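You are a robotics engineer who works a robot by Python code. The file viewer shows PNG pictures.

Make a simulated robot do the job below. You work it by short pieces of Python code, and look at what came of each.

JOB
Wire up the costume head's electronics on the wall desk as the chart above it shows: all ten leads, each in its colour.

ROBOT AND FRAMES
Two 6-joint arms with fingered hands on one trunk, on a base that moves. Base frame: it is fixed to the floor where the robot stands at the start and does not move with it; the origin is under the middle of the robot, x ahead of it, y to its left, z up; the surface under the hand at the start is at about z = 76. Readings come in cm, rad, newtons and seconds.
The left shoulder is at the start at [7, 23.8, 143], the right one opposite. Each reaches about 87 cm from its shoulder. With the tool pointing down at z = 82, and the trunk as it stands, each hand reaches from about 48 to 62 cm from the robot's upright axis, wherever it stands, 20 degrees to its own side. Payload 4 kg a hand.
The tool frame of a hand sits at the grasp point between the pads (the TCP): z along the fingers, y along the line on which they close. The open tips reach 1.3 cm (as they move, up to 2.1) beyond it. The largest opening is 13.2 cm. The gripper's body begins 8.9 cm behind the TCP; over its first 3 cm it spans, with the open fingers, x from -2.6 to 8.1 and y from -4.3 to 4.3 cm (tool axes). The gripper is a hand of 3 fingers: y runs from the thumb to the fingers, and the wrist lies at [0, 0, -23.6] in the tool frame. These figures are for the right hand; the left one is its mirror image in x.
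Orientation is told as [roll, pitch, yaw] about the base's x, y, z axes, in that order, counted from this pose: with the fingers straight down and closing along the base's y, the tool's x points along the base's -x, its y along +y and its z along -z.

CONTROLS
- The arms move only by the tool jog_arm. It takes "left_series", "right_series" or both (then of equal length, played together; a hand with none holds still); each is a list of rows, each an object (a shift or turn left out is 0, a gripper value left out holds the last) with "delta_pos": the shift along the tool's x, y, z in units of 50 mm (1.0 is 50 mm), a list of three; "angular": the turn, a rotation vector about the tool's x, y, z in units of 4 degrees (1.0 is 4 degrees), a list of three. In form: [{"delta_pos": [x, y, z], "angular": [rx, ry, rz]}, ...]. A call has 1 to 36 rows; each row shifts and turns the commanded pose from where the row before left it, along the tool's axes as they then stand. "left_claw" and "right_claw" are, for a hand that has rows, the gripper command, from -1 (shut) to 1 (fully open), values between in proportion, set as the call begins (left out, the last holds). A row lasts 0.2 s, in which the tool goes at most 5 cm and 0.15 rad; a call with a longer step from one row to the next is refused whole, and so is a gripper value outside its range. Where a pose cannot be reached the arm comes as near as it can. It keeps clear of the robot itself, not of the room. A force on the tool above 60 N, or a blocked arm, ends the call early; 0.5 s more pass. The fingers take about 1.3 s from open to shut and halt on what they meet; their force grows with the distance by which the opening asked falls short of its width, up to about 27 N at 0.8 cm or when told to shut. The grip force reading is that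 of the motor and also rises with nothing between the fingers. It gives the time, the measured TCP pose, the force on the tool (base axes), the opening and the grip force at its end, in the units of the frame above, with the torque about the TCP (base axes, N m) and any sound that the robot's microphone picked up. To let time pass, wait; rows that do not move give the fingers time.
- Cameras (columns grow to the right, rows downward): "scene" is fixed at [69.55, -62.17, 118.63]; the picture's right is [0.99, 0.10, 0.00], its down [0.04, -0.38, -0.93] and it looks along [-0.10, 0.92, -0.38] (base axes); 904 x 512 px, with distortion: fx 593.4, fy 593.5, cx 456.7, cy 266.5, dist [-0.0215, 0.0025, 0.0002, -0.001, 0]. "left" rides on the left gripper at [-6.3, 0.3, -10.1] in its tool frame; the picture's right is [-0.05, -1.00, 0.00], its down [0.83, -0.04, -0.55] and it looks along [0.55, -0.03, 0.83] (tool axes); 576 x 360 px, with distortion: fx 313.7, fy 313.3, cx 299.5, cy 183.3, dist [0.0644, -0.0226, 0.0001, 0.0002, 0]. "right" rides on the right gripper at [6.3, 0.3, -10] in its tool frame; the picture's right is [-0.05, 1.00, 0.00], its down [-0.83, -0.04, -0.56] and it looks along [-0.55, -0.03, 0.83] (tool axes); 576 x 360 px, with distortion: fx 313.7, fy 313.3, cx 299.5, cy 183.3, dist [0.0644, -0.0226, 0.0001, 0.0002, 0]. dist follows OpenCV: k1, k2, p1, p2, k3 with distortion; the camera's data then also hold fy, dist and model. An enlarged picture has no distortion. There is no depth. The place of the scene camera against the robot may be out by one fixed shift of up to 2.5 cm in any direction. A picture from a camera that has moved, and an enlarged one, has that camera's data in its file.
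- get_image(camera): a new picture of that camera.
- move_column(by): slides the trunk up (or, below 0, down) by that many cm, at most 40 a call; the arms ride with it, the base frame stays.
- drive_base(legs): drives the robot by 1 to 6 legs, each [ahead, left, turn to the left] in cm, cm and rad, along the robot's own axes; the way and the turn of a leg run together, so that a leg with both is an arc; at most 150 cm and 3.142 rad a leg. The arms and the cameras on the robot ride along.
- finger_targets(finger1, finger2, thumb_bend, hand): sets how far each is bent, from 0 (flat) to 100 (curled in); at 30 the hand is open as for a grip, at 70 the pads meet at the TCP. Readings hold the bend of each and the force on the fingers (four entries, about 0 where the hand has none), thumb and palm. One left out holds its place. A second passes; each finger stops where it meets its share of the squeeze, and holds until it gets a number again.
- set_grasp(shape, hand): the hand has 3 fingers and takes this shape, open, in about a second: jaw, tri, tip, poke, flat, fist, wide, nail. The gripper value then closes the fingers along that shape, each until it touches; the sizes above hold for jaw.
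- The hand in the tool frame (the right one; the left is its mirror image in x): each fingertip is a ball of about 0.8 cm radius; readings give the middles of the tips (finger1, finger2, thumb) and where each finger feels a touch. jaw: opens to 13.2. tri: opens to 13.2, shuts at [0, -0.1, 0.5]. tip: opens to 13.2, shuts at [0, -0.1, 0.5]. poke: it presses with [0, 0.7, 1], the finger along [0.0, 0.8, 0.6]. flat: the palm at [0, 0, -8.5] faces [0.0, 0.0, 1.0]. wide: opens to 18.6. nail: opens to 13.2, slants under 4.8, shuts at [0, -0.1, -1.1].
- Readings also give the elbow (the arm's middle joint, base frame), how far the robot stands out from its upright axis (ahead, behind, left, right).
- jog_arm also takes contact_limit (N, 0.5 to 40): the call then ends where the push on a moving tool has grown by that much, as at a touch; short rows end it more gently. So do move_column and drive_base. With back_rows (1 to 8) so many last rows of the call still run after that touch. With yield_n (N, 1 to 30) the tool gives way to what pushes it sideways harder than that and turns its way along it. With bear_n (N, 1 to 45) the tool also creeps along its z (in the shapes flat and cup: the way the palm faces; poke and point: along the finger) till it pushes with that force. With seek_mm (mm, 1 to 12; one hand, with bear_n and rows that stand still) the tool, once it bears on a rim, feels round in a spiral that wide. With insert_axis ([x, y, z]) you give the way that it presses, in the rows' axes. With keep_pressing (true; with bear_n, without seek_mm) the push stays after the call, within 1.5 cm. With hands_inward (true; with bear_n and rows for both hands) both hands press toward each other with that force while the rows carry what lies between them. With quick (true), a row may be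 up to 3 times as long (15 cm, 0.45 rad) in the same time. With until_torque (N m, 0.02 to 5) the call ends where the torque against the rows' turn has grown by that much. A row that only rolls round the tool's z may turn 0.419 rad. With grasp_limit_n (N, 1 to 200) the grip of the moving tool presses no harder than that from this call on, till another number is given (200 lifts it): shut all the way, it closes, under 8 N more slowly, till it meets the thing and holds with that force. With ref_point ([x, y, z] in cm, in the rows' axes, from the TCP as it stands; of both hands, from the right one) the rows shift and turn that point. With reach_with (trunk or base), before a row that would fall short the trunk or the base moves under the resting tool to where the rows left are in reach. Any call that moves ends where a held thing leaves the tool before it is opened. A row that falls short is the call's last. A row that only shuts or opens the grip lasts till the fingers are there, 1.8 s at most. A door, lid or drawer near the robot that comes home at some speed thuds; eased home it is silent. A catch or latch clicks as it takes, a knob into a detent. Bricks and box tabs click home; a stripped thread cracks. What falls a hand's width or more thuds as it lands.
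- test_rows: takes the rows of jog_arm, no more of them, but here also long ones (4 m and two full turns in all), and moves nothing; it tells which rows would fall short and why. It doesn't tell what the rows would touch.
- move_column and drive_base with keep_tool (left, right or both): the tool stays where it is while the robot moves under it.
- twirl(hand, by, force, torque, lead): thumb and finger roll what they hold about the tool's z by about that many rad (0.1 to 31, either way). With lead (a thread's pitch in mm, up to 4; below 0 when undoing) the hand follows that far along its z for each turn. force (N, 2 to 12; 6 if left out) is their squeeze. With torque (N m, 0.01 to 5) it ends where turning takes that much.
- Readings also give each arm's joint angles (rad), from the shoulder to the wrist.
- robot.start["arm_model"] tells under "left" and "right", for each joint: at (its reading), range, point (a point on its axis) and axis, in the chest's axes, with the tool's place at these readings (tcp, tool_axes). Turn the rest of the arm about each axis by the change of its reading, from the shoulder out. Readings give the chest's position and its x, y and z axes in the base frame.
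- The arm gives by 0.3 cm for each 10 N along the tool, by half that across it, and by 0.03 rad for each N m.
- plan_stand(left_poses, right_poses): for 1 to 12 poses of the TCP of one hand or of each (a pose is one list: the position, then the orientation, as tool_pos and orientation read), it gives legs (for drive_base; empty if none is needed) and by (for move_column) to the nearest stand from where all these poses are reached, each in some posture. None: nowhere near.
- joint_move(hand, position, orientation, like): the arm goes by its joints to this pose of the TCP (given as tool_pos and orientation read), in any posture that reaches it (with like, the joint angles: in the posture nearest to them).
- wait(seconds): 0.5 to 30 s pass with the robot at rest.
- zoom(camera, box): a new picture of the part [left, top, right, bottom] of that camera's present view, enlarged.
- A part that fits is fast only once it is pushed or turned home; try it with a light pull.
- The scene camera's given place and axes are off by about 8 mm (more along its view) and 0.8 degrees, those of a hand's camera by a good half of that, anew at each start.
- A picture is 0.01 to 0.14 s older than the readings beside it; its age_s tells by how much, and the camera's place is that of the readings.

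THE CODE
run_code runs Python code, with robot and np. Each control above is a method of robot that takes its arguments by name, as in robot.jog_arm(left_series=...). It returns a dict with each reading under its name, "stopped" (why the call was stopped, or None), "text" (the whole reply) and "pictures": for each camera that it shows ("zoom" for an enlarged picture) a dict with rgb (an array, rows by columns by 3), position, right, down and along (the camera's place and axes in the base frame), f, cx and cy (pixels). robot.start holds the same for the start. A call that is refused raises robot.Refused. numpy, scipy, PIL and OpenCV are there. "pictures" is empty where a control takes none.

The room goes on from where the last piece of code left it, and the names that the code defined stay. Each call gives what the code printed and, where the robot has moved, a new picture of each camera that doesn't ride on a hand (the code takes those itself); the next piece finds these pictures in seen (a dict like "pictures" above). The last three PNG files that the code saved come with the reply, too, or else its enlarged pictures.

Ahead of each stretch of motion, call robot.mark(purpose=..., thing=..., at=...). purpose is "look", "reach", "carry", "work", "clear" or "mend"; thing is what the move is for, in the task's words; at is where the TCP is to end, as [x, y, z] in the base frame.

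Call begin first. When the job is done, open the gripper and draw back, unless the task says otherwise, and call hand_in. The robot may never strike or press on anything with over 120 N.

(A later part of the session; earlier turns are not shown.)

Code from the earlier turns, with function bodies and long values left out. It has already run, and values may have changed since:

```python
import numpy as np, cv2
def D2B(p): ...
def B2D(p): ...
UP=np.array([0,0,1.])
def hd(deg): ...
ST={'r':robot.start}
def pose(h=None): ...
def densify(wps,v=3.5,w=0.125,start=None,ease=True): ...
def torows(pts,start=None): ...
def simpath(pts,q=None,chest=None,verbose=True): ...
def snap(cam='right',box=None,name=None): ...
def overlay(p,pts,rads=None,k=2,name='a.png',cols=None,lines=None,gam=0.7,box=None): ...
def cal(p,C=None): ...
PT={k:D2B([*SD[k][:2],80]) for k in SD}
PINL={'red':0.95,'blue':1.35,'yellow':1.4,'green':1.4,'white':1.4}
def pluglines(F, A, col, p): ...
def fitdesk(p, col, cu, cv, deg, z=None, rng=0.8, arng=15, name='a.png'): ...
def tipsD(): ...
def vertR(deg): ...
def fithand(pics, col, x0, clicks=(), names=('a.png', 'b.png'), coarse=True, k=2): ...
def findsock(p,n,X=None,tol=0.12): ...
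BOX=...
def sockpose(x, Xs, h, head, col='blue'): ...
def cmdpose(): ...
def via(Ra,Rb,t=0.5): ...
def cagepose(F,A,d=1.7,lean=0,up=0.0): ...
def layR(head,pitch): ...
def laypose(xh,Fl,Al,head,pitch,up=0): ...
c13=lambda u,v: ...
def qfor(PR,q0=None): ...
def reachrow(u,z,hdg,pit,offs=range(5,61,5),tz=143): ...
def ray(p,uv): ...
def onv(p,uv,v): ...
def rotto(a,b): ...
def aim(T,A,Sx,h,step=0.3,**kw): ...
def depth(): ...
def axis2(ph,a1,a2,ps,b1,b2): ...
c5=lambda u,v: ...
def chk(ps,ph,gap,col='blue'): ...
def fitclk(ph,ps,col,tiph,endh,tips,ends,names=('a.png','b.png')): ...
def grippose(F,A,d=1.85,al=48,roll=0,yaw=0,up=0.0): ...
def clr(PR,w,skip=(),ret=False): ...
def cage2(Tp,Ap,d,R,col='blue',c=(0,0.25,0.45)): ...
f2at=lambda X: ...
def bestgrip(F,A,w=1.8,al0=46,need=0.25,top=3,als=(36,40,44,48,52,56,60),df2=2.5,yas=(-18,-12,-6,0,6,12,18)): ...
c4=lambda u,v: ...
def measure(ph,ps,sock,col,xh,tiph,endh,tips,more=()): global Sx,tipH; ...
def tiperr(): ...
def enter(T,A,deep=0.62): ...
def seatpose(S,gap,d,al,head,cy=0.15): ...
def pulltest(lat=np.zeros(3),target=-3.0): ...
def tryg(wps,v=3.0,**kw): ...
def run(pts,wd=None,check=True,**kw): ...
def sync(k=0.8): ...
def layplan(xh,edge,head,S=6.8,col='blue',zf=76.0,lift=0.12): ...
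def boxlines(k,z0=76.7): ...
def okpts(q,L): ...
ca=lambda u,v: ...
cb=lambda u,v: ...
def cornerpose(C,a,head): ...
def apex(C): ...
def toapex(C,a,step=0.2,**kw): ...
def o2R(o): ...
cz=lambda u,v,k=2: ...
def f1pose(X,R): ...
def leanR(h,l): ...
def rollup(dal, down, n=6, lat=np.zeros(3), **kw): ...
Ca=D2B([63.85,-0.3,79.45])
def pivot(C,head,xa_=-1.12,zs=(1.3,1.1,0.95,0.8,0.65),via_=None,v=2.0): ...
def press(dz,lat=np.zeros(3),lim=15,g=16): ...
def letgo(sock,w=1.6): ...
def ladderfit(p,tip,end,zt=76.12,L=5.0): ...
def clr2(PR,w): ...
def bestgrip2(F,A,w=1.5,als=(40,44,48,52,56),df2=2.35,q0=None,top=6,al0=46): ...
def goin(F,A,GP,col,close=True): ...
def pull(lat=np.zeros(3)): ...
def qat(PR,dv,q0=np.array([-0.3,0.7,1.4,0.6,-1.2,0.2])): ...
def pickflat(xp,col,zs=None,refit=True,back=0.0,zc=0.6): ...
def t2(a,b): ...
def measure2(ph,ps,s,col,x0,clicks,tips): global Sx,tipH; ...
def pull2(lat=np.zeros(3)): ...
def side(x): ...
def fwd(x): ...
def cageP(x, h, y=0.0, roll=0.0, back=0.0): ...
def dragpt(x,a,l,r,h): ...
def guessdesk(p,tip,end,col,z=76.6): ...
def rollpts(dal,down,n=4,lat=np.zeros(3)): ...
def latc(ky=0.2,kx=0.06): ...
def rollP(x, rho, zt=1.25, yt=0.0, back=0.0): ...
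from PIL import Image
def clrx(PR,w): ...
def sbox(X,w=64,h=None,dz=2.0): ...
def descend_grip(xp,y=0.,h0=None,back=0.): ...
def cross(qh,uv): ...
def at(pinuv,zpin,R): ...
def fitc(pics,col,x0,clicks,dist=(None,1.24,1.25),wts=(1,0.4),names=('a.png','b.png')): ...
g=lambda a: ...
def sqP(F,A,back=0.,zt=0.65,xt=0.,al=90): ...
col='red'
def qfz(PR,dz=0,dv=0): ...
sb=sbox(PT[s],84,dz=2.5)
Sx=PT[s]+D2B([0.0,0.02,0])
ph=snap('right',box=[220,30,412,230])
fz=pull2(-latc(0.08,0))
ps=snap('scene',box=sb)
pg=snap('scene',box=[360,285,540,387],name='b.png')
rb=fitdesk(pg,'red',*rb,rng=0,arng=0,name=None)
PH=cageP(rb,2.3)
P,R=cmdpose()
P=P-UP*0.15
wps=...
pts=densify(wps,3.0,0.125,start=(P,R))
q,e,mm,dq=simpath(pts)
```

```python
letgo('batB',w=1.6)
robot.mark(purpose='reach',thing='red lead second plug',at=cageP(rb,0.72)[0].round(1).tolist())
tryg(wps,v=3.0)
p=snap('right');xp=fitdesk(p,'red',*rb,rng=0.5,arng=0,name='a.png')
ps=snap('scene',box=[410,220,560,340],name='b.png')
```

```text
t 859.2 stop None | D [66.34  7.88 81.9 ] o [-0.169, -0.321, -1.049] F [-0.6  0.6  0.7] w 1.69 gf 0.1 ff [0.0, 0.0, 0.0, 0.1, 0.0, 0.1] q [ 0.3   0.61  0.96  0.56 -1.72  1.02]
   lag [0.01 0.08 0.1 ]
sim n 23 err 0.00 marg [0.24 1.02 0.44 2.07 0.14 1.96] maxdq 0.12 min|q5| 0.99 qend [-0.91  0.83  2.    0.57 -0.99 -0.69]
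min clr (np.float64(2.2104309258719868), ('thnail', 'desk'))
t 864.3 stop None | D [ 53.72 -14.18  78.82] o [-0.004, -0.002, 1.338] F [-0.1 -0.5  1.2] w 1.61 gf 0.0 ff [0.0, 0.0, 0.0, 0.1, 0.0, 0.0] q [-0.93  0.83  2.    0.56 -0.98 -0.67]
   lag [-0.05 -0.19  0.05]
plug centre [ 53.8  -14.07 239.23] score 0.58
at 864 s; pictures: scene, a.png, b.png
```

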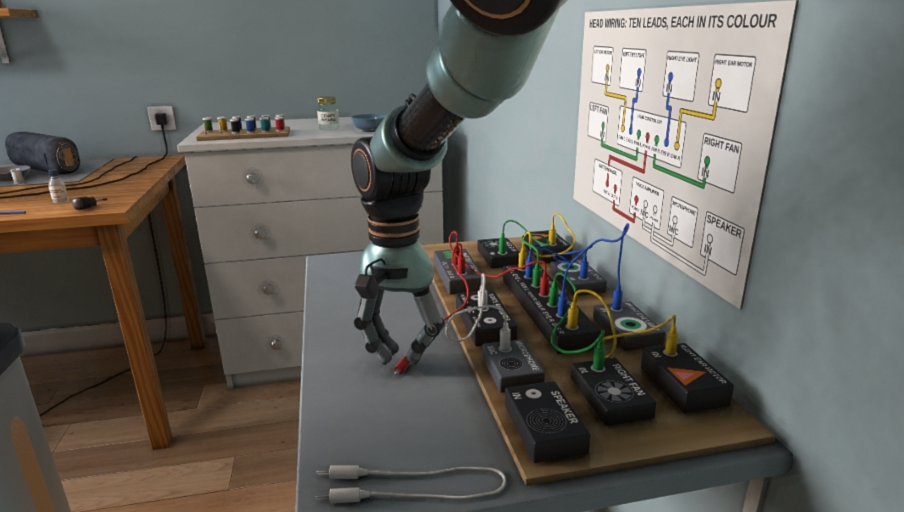

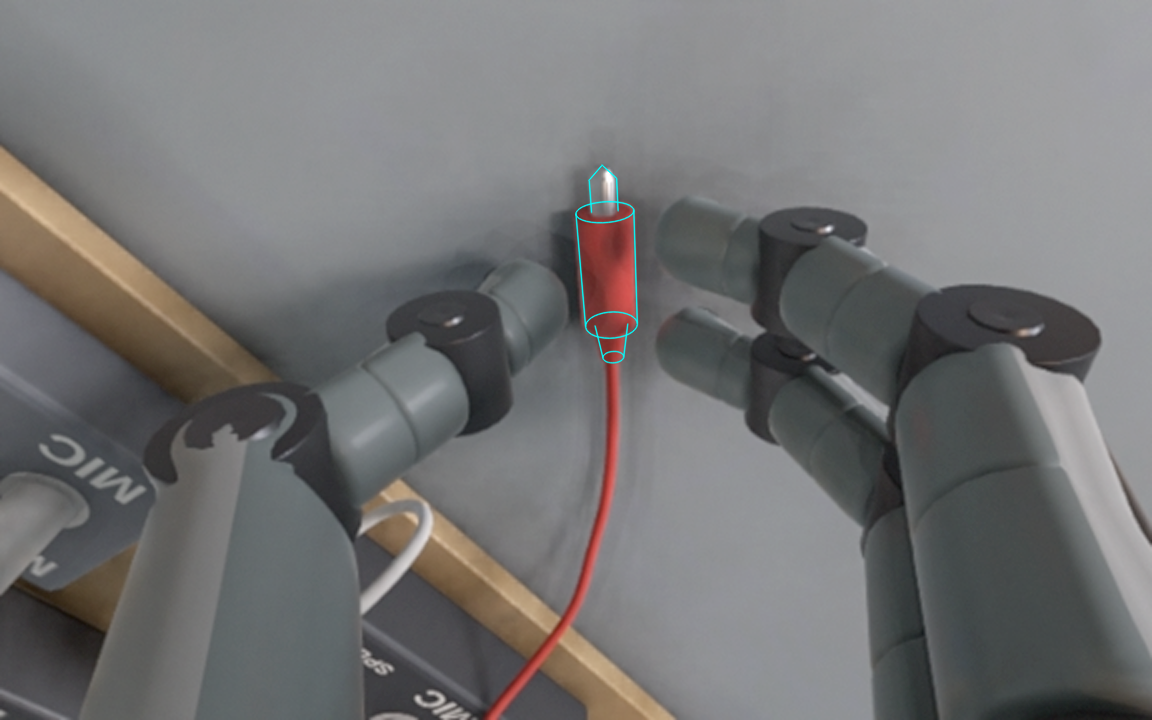

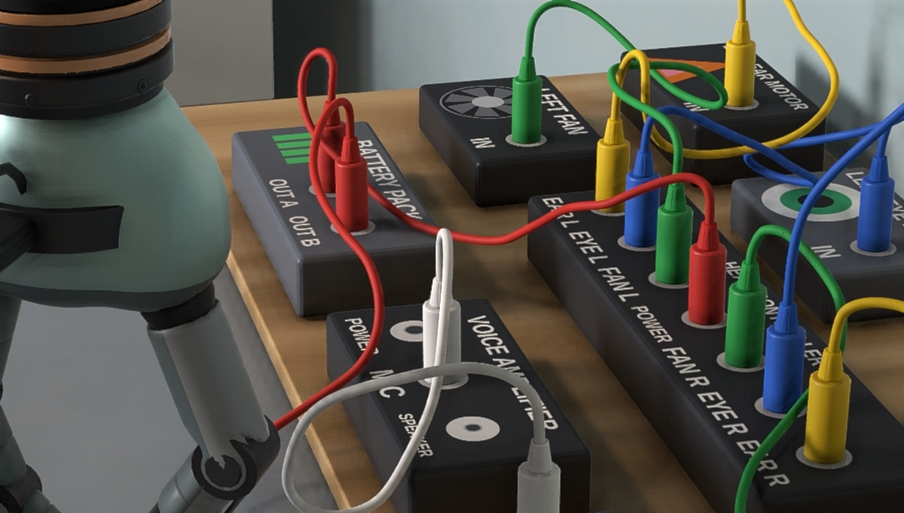

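```python
descend_grip(xp,0.0,back=0.05)
ph=snap('right',box=[220,30,412,230],name='a.png')
```

```text
t 866.0 stop stopped in row 5 (right hand): the force on the tool changed by as much as was asked; the commanded pose now lies on the row's line, as far along as the tool got | D [ 53.6  -13.89  77.45] o [-0.001, -0.001, 1.347] F [0.2 0.4 0.4] w 1.7 gf 0.0 ff [0.4, 0.5, 0.0, 0.0, 0.1, 0.1] q [-0.88  0.77  1.95  0.55 -0.99 -0.75]
plug in tool [ 0.05 -0.26  0.85]
t 866.6 stop None | D [ 53.59 -13.89  77.44] o [-0.002, -0.003, 1.347] F [-0.3  1.   2.2] w 1.62 gf 0.0 ff [0.6, 0.2, 0.1, 0.0, 0.7, 0.0] q [-0.88  0.77  1.95  0.55 -0.99 -0.75]
t 867.7 stop None | D [ 53.93 -13.93  77.42] o [-0.004, -0.001, 1.345] F [ 0.9 -0.4  0.3] w 0.94 gf 4.8 ff [1.9, 2.1, 0.0, 0.0, 4.3, 0.0] q [-0.88  0.77  1.95  0.55 -0.99 -0.75]
[[1.27, 1.18, 0.49], [-1.2, 1.22, 0.43], [0.05, -1.28, 0.45]] [[1.15, 0.6, 0.71], [-1.11, 0.51, 0.71], [-0.08, -0.56, 0.61]]
at 868 s; pictures: scene, a.png
```

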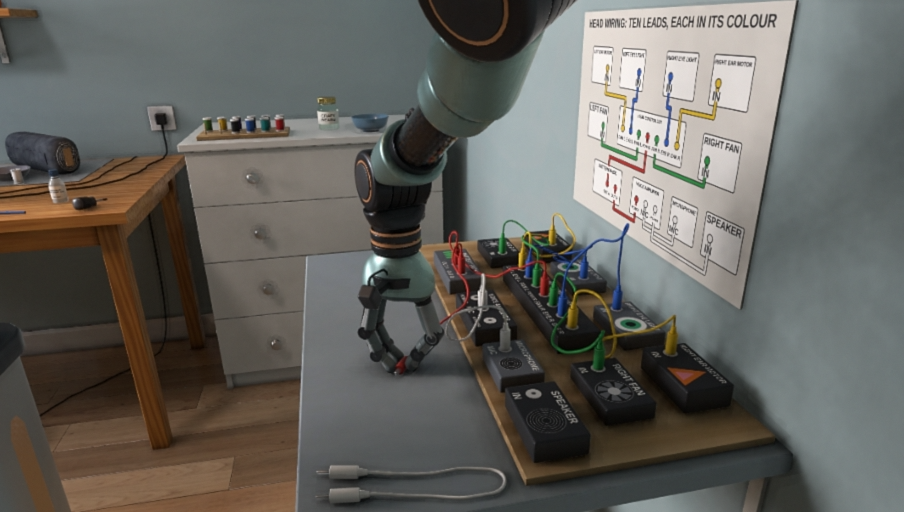

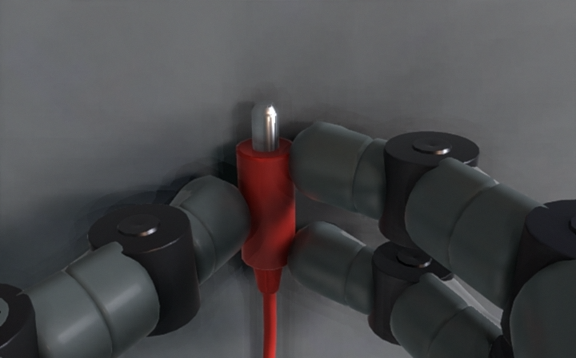

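```python
head=172
PRh=cornerpose(Ca,(-1.05,-0.2,1.7),head)
robot.mark(purpose='carry',thing='red lead second plug',at=PRh[0].round(1).tolist())
P,R=cmdpose()
tryg([(P+UP*1.0,R),(P+UP*3+hd(90)*1.0,via(R,vertR(200),0.15)),(D2B([53.5,-5,82.3]),vertR(205)),(D2B([57,0,83]),vertR(182)),(PRh[0]+UP*1.3+hd(172)*1.3,PRh[1])],v=1.9)
print(ST['r']['right_fingertips'],ST['r'].get('right_touch'))
ph=snap('right');Image.fromarray(ph['rgb']).resize((1152,720)).save('a.png');ps=snap('scene',box=[400,230,560,340],name='b.png')
```

```text
sim n 13 err 0.00 marg [0.23 1.2  0.46 2.01 0.68 2.3 ] maxdq 0.16 min|q5| 1.00 qend [-0.46  0.91  1.75  0.85 -1.23  0.25]
min clr (np.float64(3.0865857291859293), ('f2nail', 'amp'))
t 871.4 stop None | D [61.34 -0.02 82.39] o [-0.001, 0.003, 0.184] F [-0.   0.5 -0.6] w 0.85 gf 5.3 ff [1.9, 1.9, 0.0, 0.0, 3.9, 0.0] q [-0.48  0.93  1.76  0.87 -1.2   0.26]
   lag [-0.21 -0.24 -0.06]
[[1.27, 1.18, 0.49], [-1.2, 1.22, 0.43], [0.05, -1.28, 0.45]] [[1.21, 0.57, 0.79], [-1.12, 0.52, 0.72], [-0.02, -0.62, 0.55]]
at 871 s; pictures: scene, a.png, b.png
```

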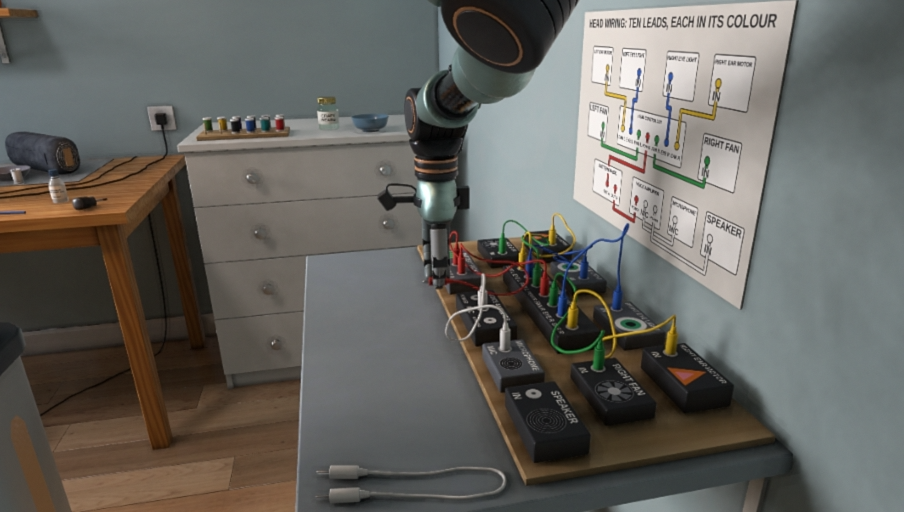

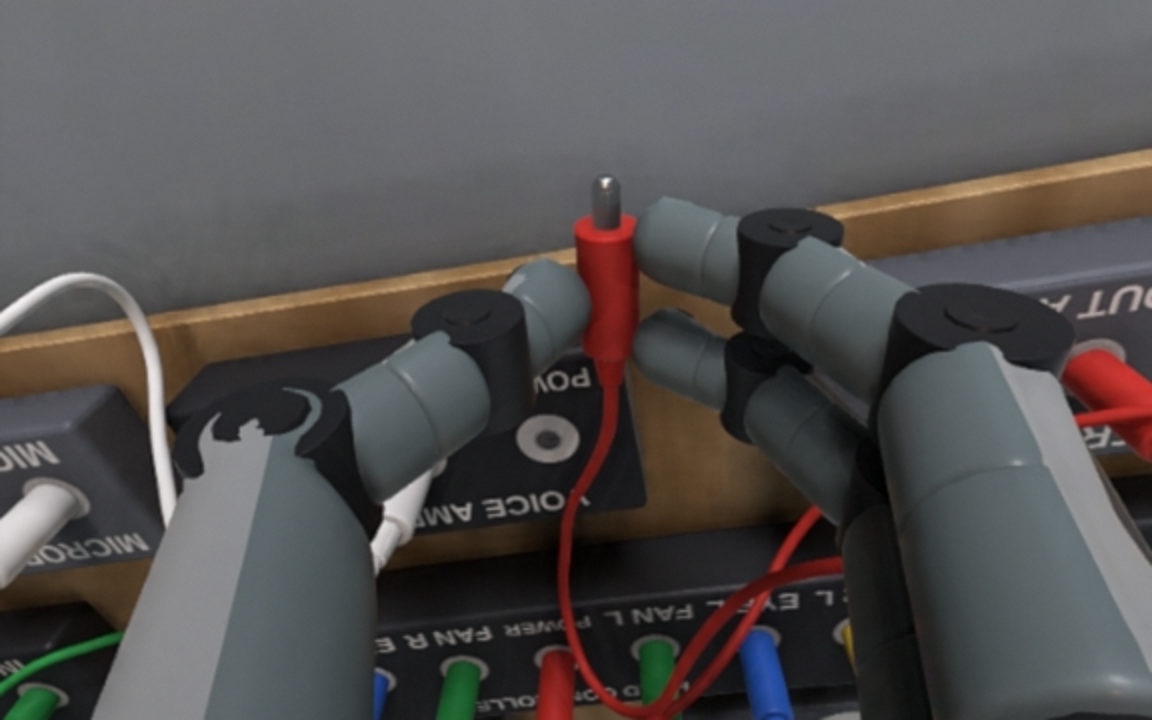

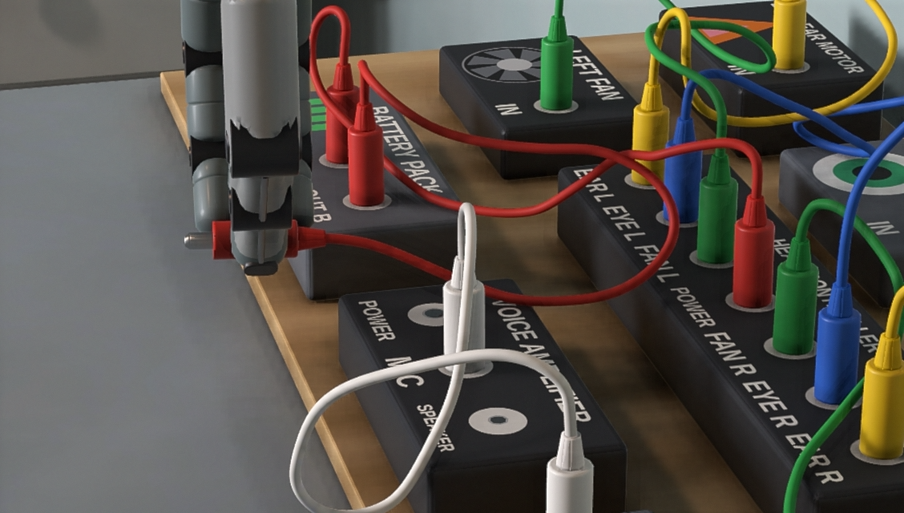

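```python
pivot(Ca,head,xa_=-1.05,zs=(1.25,1.05,0.86,0.7,0.56,0.47),via_=[(PRh[0]+UP*0.5+hd(172)*0.2,PRh[1])],v=1.0)
ph=snap('right',box=[270,80,370,210]);ps=snap('scene',box=[425,272,475,310])
Image.fromarray(g(ph['rgb'])).resize((1152,int(1152*ph['rgb'].shape[0]/ph['rgb'].shape[1]))).save('a.png');Image.fromarray(g(ps['rgb'])).save('b.png')
```

```text
sim n 2 err 0.00 marg [0.7  1.29 0.8  2.   0.8  2.77] maxdq 0.04 min|q5| 1.20 qend [-0.44  0.89  1.68  0.86 -1.2   0.2 ]
t 872.2 stop None | D [62.7   0.04 81.01] o [-0.003, 0.008, 0.174] F [-0.2  0.4 -0.3] w 0.85 gf 4.9 ff [1.9, 1.9, 0.0, 0.1, 3.8, 0.0] q [-0.46  0.9   1.68  0.87 -1.19  0.2 ]
   lag [-0.14 -0.01 -0.14]
apex [-1.2  -0.17  1.55] [[1.27, 1.18, 0.49], [-1.2, 1.22, 0.43], [0.05, -1.28, 0.45]]
t 873.9 stop None | D [62.82  0.19 80.11] o [0.004, -0.004, 0.175] F [-1.4  1.3  1. ] w 0.54 gf 3.6 ff [0.0, 1.2, 0.0, 0.1, 1.6, 0.1] q [-0.44  0.86  1.66  0.83 -1.18  0.18]
   lag [-0.05  0.14  0.15]
apex [-1.08 -0.34  0.66] [[1.17, 0.76, 0.36], [-1.18, 0.89, 0.41], [-0.06, -1.09, 0.36]] [None, [-0.89, 0.51, 0.4], [-0.27, -0.65, 0.41]]
at 874 s; pictures: scene, z.png, a.png, b.png
```

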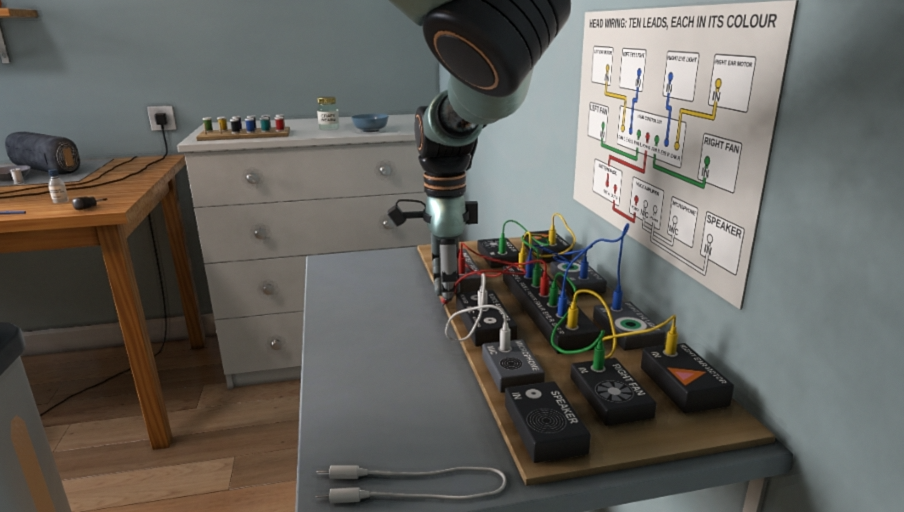

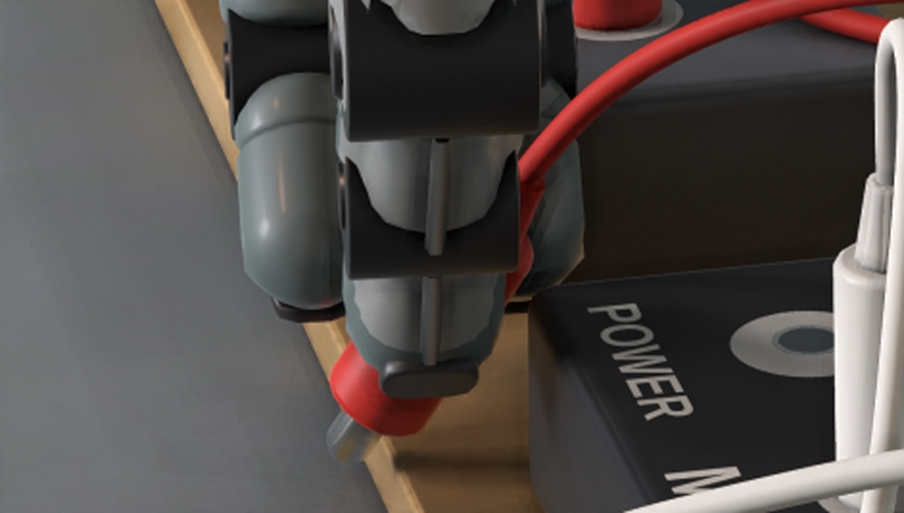

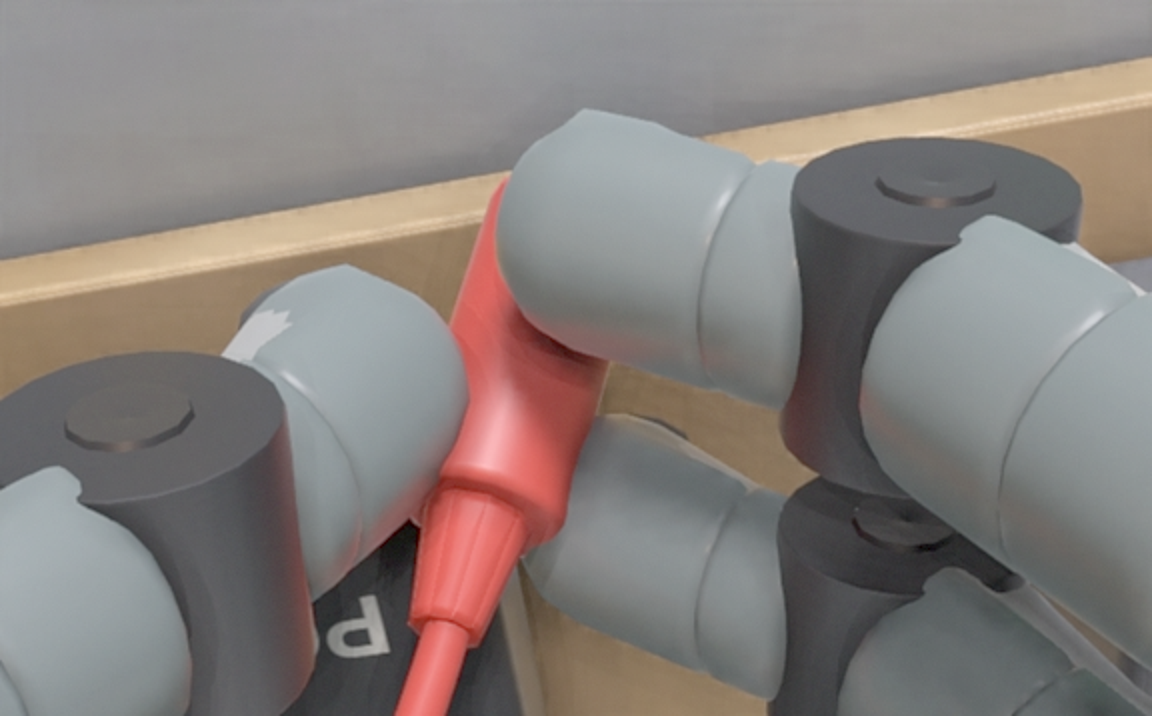

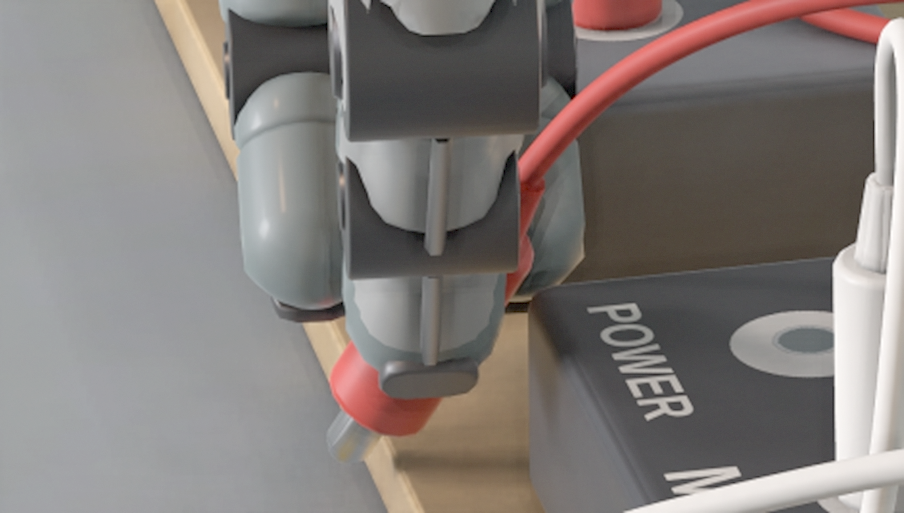

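```python
xh=fithand([ph,ps],col,np.array([-0.1,0.1,1.0,32,15.]),clicks=[(1,'tip',(339,452)),(0,'end',(222,315)),(1,'end',(530,182))])
s='aPOW'
for head in (-100,-85,-70,-55,-45,-35,-25):
    PR=sockpose(xh,PT[s],0.0,head,col);b=BOX.pop('amp');c=clr(PR,1.0,ret=True)
    x1=xh.copy();x1[3]=21;x1[4]*=0.66;PR2=sockpose(x1,PT[s],0.0,head,col);c2=clr(PR2,1.7,ret=True);BOX['amp']=b
    X=B2D(PR[1][:,0]);print(head,'toolx %.0f'%np.degrees(np.arctan2(X[1],X[0])),'clr %.2f %s %.2f'%(c[0],c[1],c2[0]),np.round(qfor(sockpose(xh,PT[s],2.5,head,col))[1:],2),np.round(qfor(PR)[1:],2),np.round(qfor(PR2)[1:],2))
```

```text
in hand [-0.18  0.23  1.15 29.4  15.9 ] score [np.float64(0.24), np.float64(0.19)] click 0.029
   tip s 0.12 dist 1.64 [ 1.29  0.5  -0.89]
   tip s -0.91 dist 1.08 [-0.57  0.91  0.02]
   tip s -0.96 dist 1.20 [ 0.57 -1.05  0.02]
-100 toolx 115 clr 2.50 ('f2_0', 'PaMIC') 2.54 [0.01 0.08] [0.   0.15] [0.  0.3]
-85 toolx 130 clr 2.40 ('th_0', 'PaMIC') 2.29 [0.   0.07] [0.01 0.13] [0.   0.28]
-70 toolx 145 clr 2.01 ('thnail', 'PaMIC') 1.82 [0.   0.08] [0.   0.14] [0.   0.29]
-55 toolx 160 clr 1.60 ('thnail', 'PaMIC') 1.37 [0.   0.11] [0.   0.18] [0.01 0.32]
-45 toolx 170 clr 1.37 ('thnail', 'PaMIC') 1.07 [0.   0.16] [0.   0.22] [0.   0.36]
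-35 toolx 180 clr 1.22 ('thnail', 'PaMIC') 0.78 [0.   0.22] [0.   0.28] [0.   0.41]
-25 toolx -170 clr 1.01 ('th_0', 'PaMIC') 0.54 [0.   0.29] [0.   0.36] [0.   0.47]
at 874 s; pictures: a.png, b.png
```

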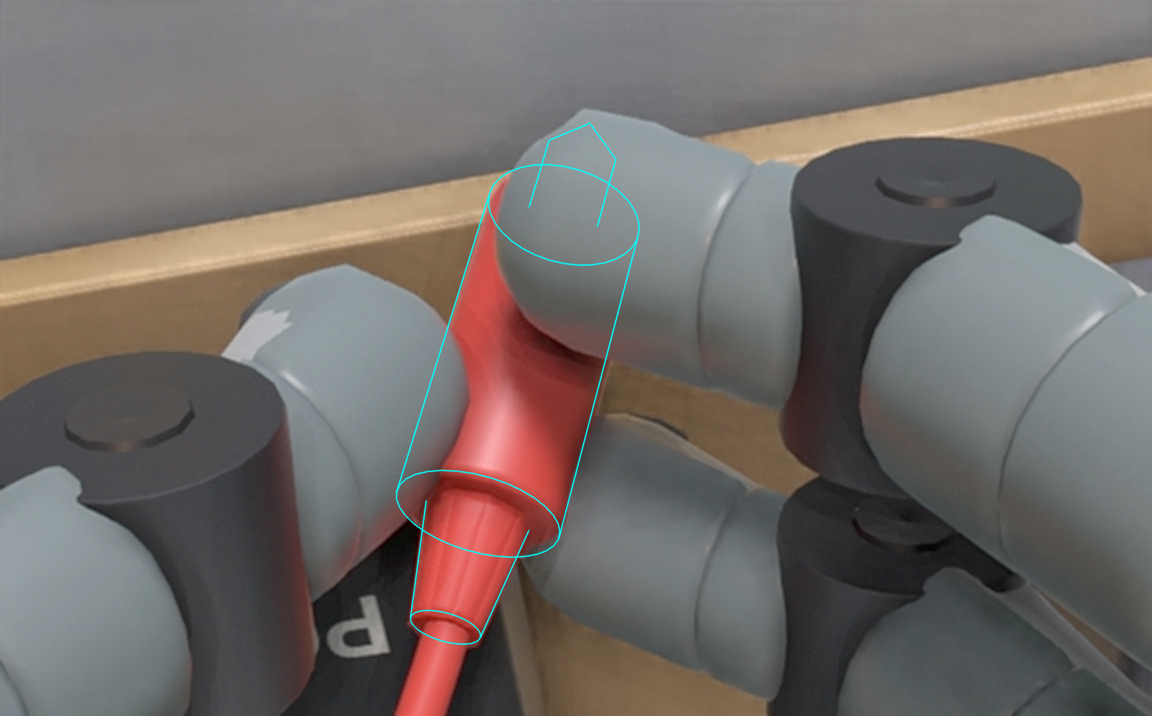

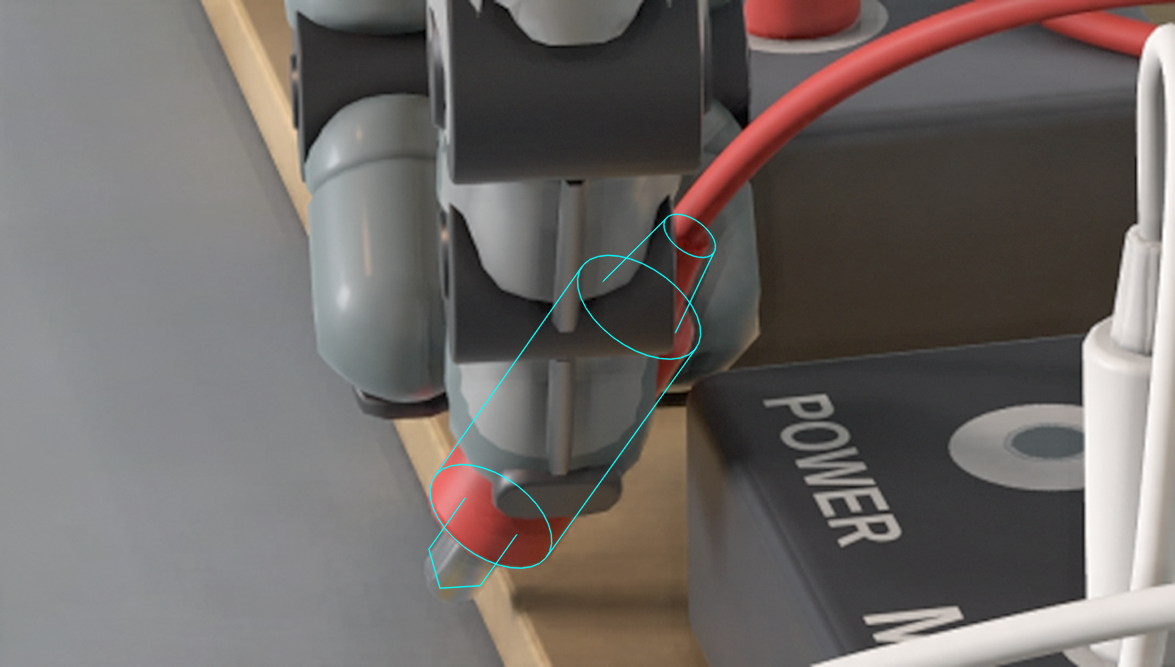

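```python
head=-40
PS=sockpose(xh,PT[s],2.0,head,col)
robot.mark(purpose='carry',thing='red lead second plug to amplifier POWER',at=PS[0].round(1).tolist())
P,R=cmdpose()
run([(P+R[:,0]*0.05,R),(P+UP*0.15+R[:,0]*0.15,R),(P+UP*0.6+R[:,0]*0.3,R),(P+UP*1.5+R[:,0]*0.4,R)],wd=0,grasp_limit_n=6)
print(ST['r']['right_fingertips'],ST['r'].get('right_touch'))
if ST['r']['right_finger forces'][1]>1.2:
    P,R=cmdpose()
    tryg([(D2B([62.9,-0.2,83.7]),via(R,PS[1],0.45)),(PS[0]+UP*0.5+hd(150)*1.0,via(R,PS[1],0.95)),PS],v=1.3)
print(ST['r']['right_fingertips'],ST['r'].get('right_touch'))
ph=snap('right',box=[220,30,412,230],name='a.png');sb=sbox(PT[s],74,dz=2.3);ps=snap('scene',box=sb,name='b.png')
```

```text
t 875.5 stop None | D [62.39  0.36 81.65] o [0.006, -0.001, 0.174] F [ 0.2 -1.  -0.4] w 0.23 gf 5.8 ff [0.0, 4.0, 0.1, 0.1, 3.9, 0.1] q [-0.47  0.92  1.71  0.87 -1.18  0.22]
   lag [-0.09  0.25  0.19]
[[1.19, 0.36, 0.33], [-1.07, 0.9, 0.53], [-0.02, -0.83, 0.38]] [None, [-0.88, 0.52, 0.6], [-0.29, -0.4, 0.48]]
sim n 7 err 0.01 marg [0.74 0.97 0.76 2.08 0.19 2.73] maxdq 0.17 min|q5| 1.30 qend [-0.2   0.56  1.64  0.11 -1.81  0.16]
min clr (np.float64(1.589304854992735), ('thnail', 'PaMIC'))
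t 877.3 stop None | D [65.87 -2.39 83.71] o [-0.313, -0.491, 0.222] F [-0.6  0.2 -0.1] w 0.23 gf 5.9 ff [0.0, 4.2, 0.0, 0.0, 4.3, 0.0] q [-0.22  0.58  1.66  0.13 -1.8   0.17]
   lag [ 0.05 -0.08 -0.06]
[[1.19, 0.36, 0.33], [-1.07, 0.9, 0.53], [0.03, -0.83, 0.24]] [None, [-0.86, 0.64, 0.47], [-0.3, -0.39, 0.37]]
at 877 s; pictures: scene, a.png, b.png
```

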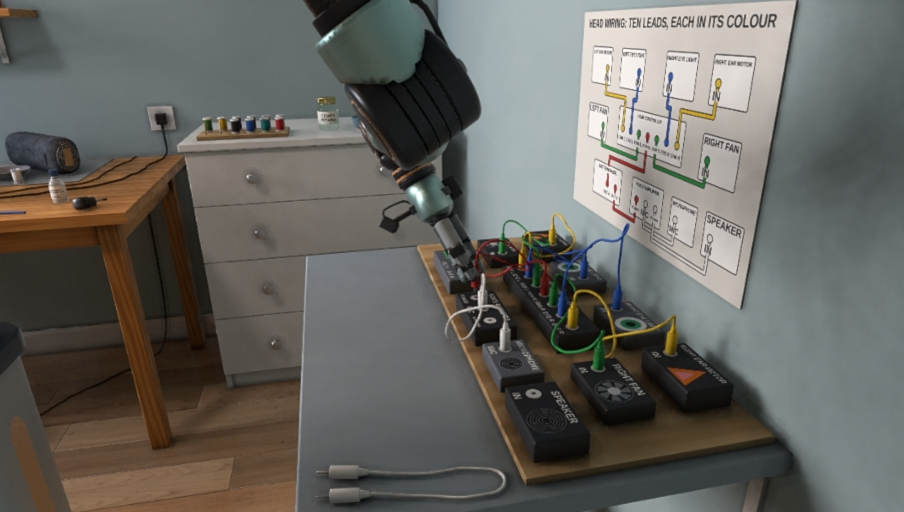

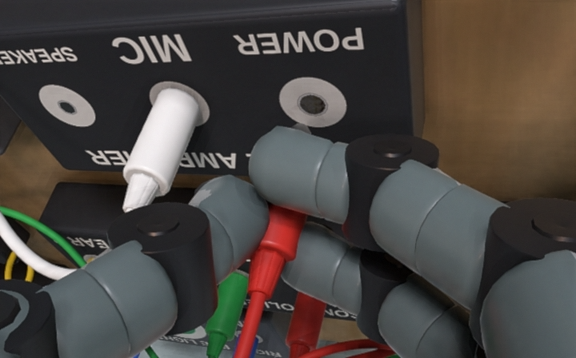

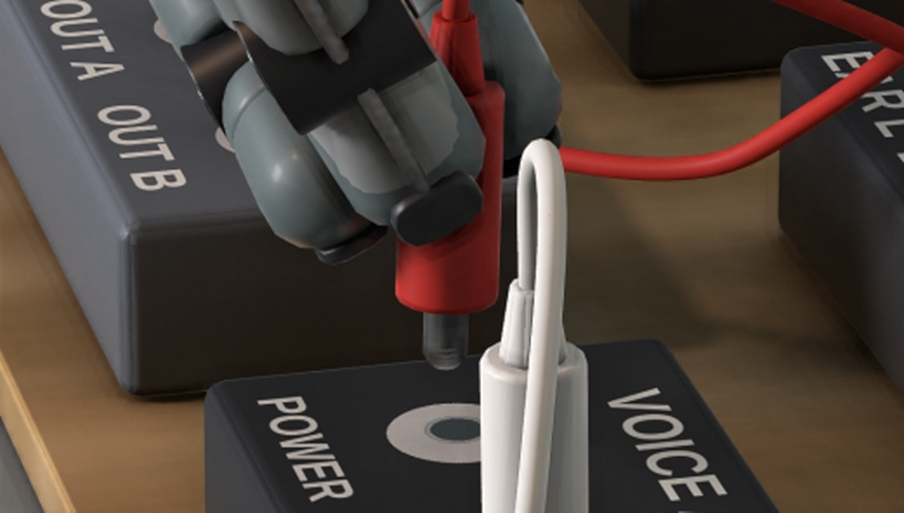

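```python
T,A,xh=measure2(ph,ps,s,col,xh,[(1,'tip',(445,365)),(0,'end',(259,291)),(1,'end',(455,18)),(0,'tip',(301,127))],(445,365))
f1_=findsock(ph,s);f2_=findsock(ps,s);print(f1_ and B2D(f1_[1]),f2_ and B2D(f2_[1]),B2D(T))
```

```text
in hand [-0.13  0.33  1.18 30.54 15.1 ] score [np.float64(0.11), np.float64(0.44)] click 0.076
   tip s -0.05 dist 1.57 [ 1.34  0.05 -0.81]
   tip s -0.85 dist 0.95 [-0.52  0.8   0.06]
   tip s -1.00 dist 1.11 [ 0.65 -0.89 -0.1 ]
tip-socket [-0.22 -0.02  0.92] [[312.1, 103.0], [462.0, 432.3]]
axis [-0.022 -0.006 -1.   ] sock-PT [ 0.11 -0.   -0.01]
[66.60749635 -2.5169374  79.4836119 ] [66.60409616 -2.56239962 79.4836119 ] [66.39478543 -2.54320084 80.39389452]
at 877 s; pictures: a.png, b.png
```

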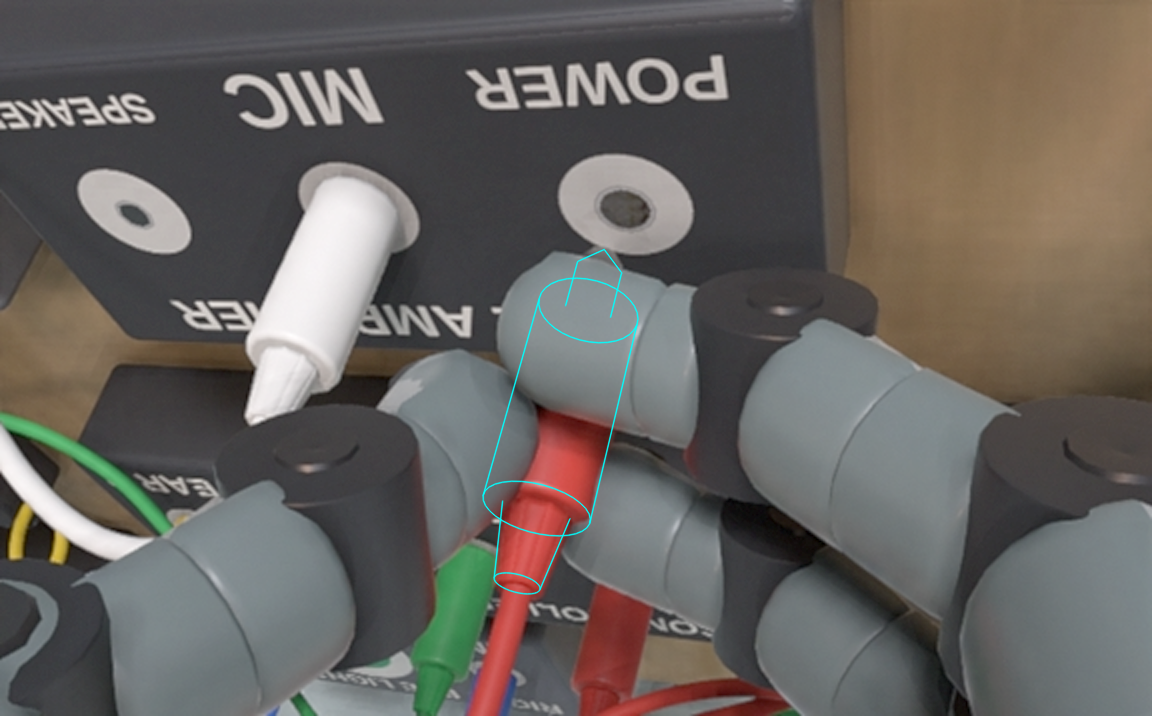

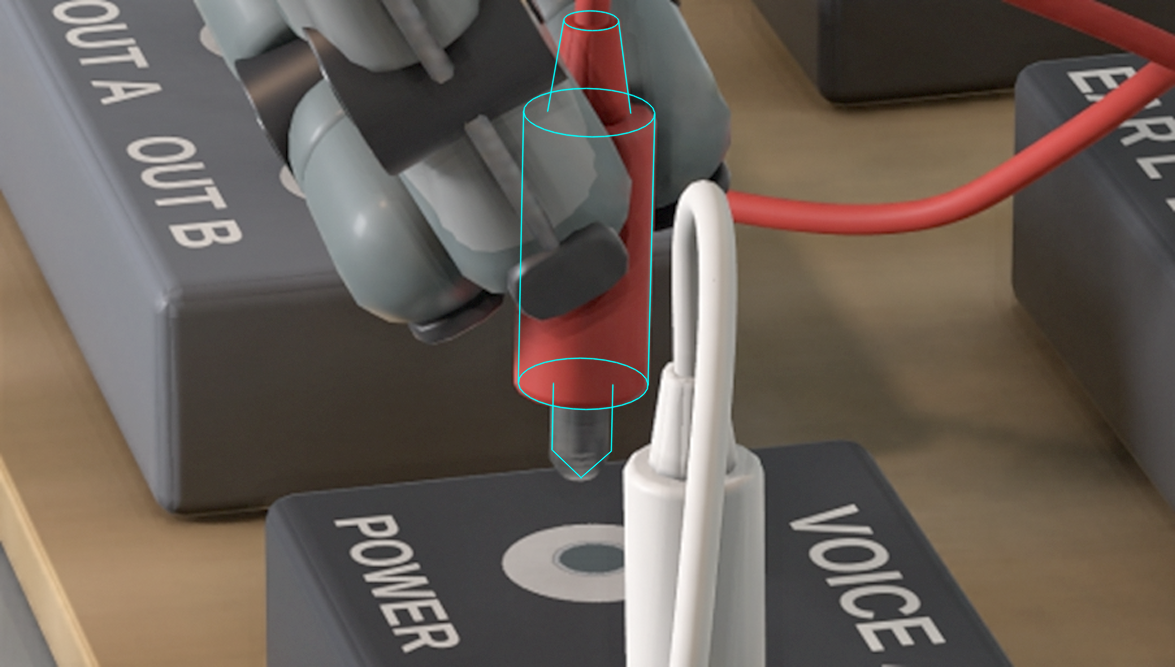

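```python
Sx=Sx-hd(0)*0.03
robot.mark(purpose='work',thing='red plug into amplifier POWER',at=(pose()[0]-UP*1.9).round(1).tolist())
d=enter(T,A*0.5-UP*0.5,deep=0.45)
ph=snap('right',box=[220,30,412,230]);ps=snap('scene',box=sb);chk(ps,ph,PINL[col]-d,col);print(ST['r']['right_fingertips'],ST['r'].get('right_touch'))
```

```text
t 878.2 stop None | D [65.87 -2.35 83.2 ] o [-0.315, -0.5, 0.225] F [-0.1 -0.5 -0.5] w 0.23 gf 5.6 ff [0.0, 4.2, 0.0, 0.0, 4.3, 0.0] q [-0.21  0.56  1.63  0.1  -1.79  0.16]
   lag [-0.14 -0.   -0.01]
   tip rel socket [-0.17  0.02  0.42]
t 879.7 stop None | D [66.06 -2.55 82.49] o [-0.316, -0.504, 0.225] F [-0.8 -0.2  3.5] w 0.24 gf 6.1 ff [0.0, 4.8, 0.0, 0.1, 5.0, 0.1] q [-0.2   0.55  1.61  0.09 -1.77  0.15]
   lag [-0.01 -0.18  0.16]
   tip rel socket [ 0.03 -0.19 -0.29]
[[1.19, 0.36, 0.33], [-1.07, 0.9, 0.53], [0.03, -0.83, 0.24]] [None, [-0.94, 0.51, 0.45], [-0.31, -0.52, 0.42]]
at 880 s; pictures: scene, z.png, a.png, b.png
```

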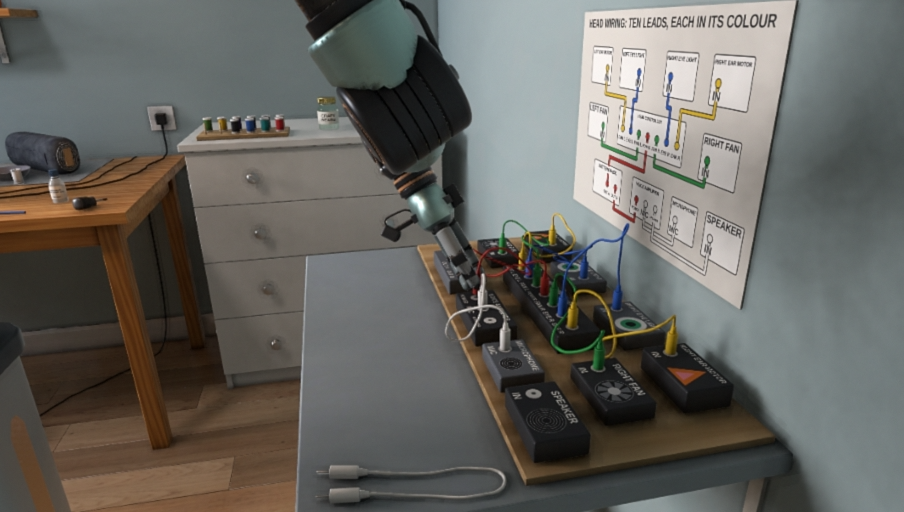

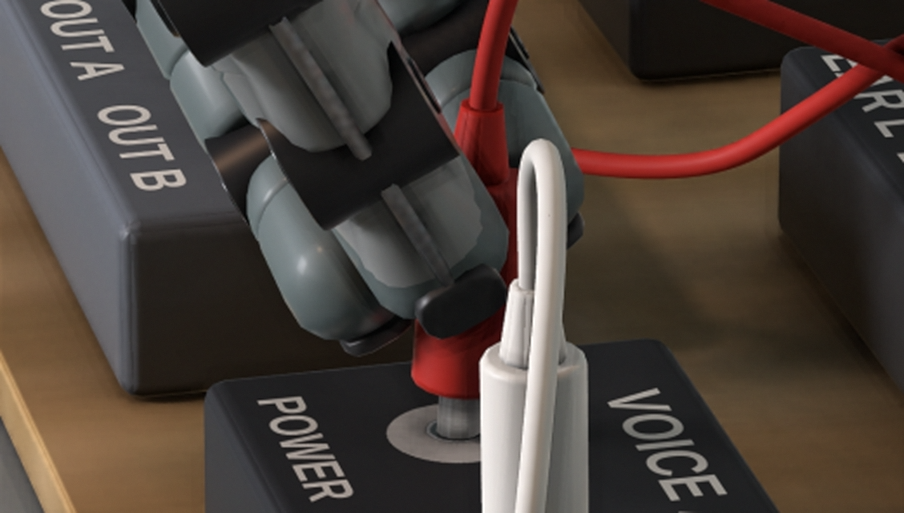

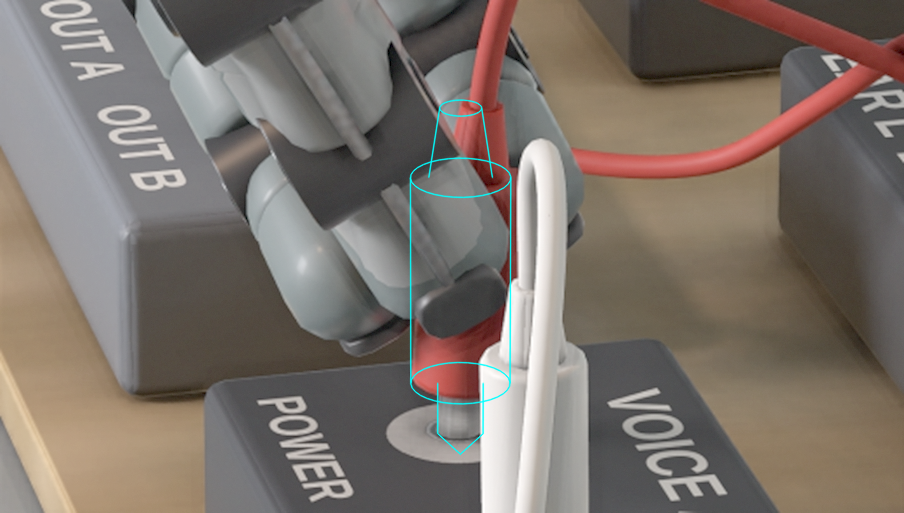

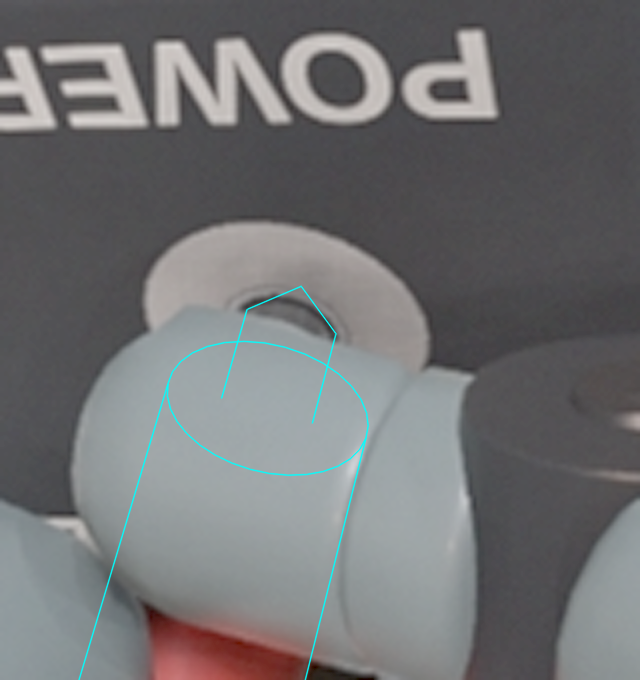

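```python
pts=rollpts(11,0.2,n=4,lat=-hd(0)*0.2+hd(90)*0.06)
run(pts,wd=0,grasp_limit_n=8)
print(ST['r']['right_fingertips'],ST['r'].get('right_touch'),tipsD()[:,2]-Sx[2])
ph=snap('right',box=[220,30,412,230]);ps=snap('scene',box=sb);chk(ps,ph,0.5,col)
```

```text
t 880.9 stop None | D [65.93 -2.33 82.46] o [-0.195, -0.348, 0.177] F [ 1.4 -0.2  4.7] w 0.15 gf 8.6 ff [0.1, 7.1, 0.0, 0.0, 7.2, 0.1] q [-0.31  0.71  1.68  0.4  -1.61  0.24]
   lag [ 0.04 -0.01  0.19]
[[1.17, 0.27, 0.17], [-1.24, 0.76, 0.55], [0.02, -0.85, 0.39]] [None, [-0.95, 0.51, 0.51], [-0.32, -0.5, 0.44]] [2.39080632 2.77080632 2.78080632]
at 881 s; pictures: scene, z.png, a.png, b.png
```

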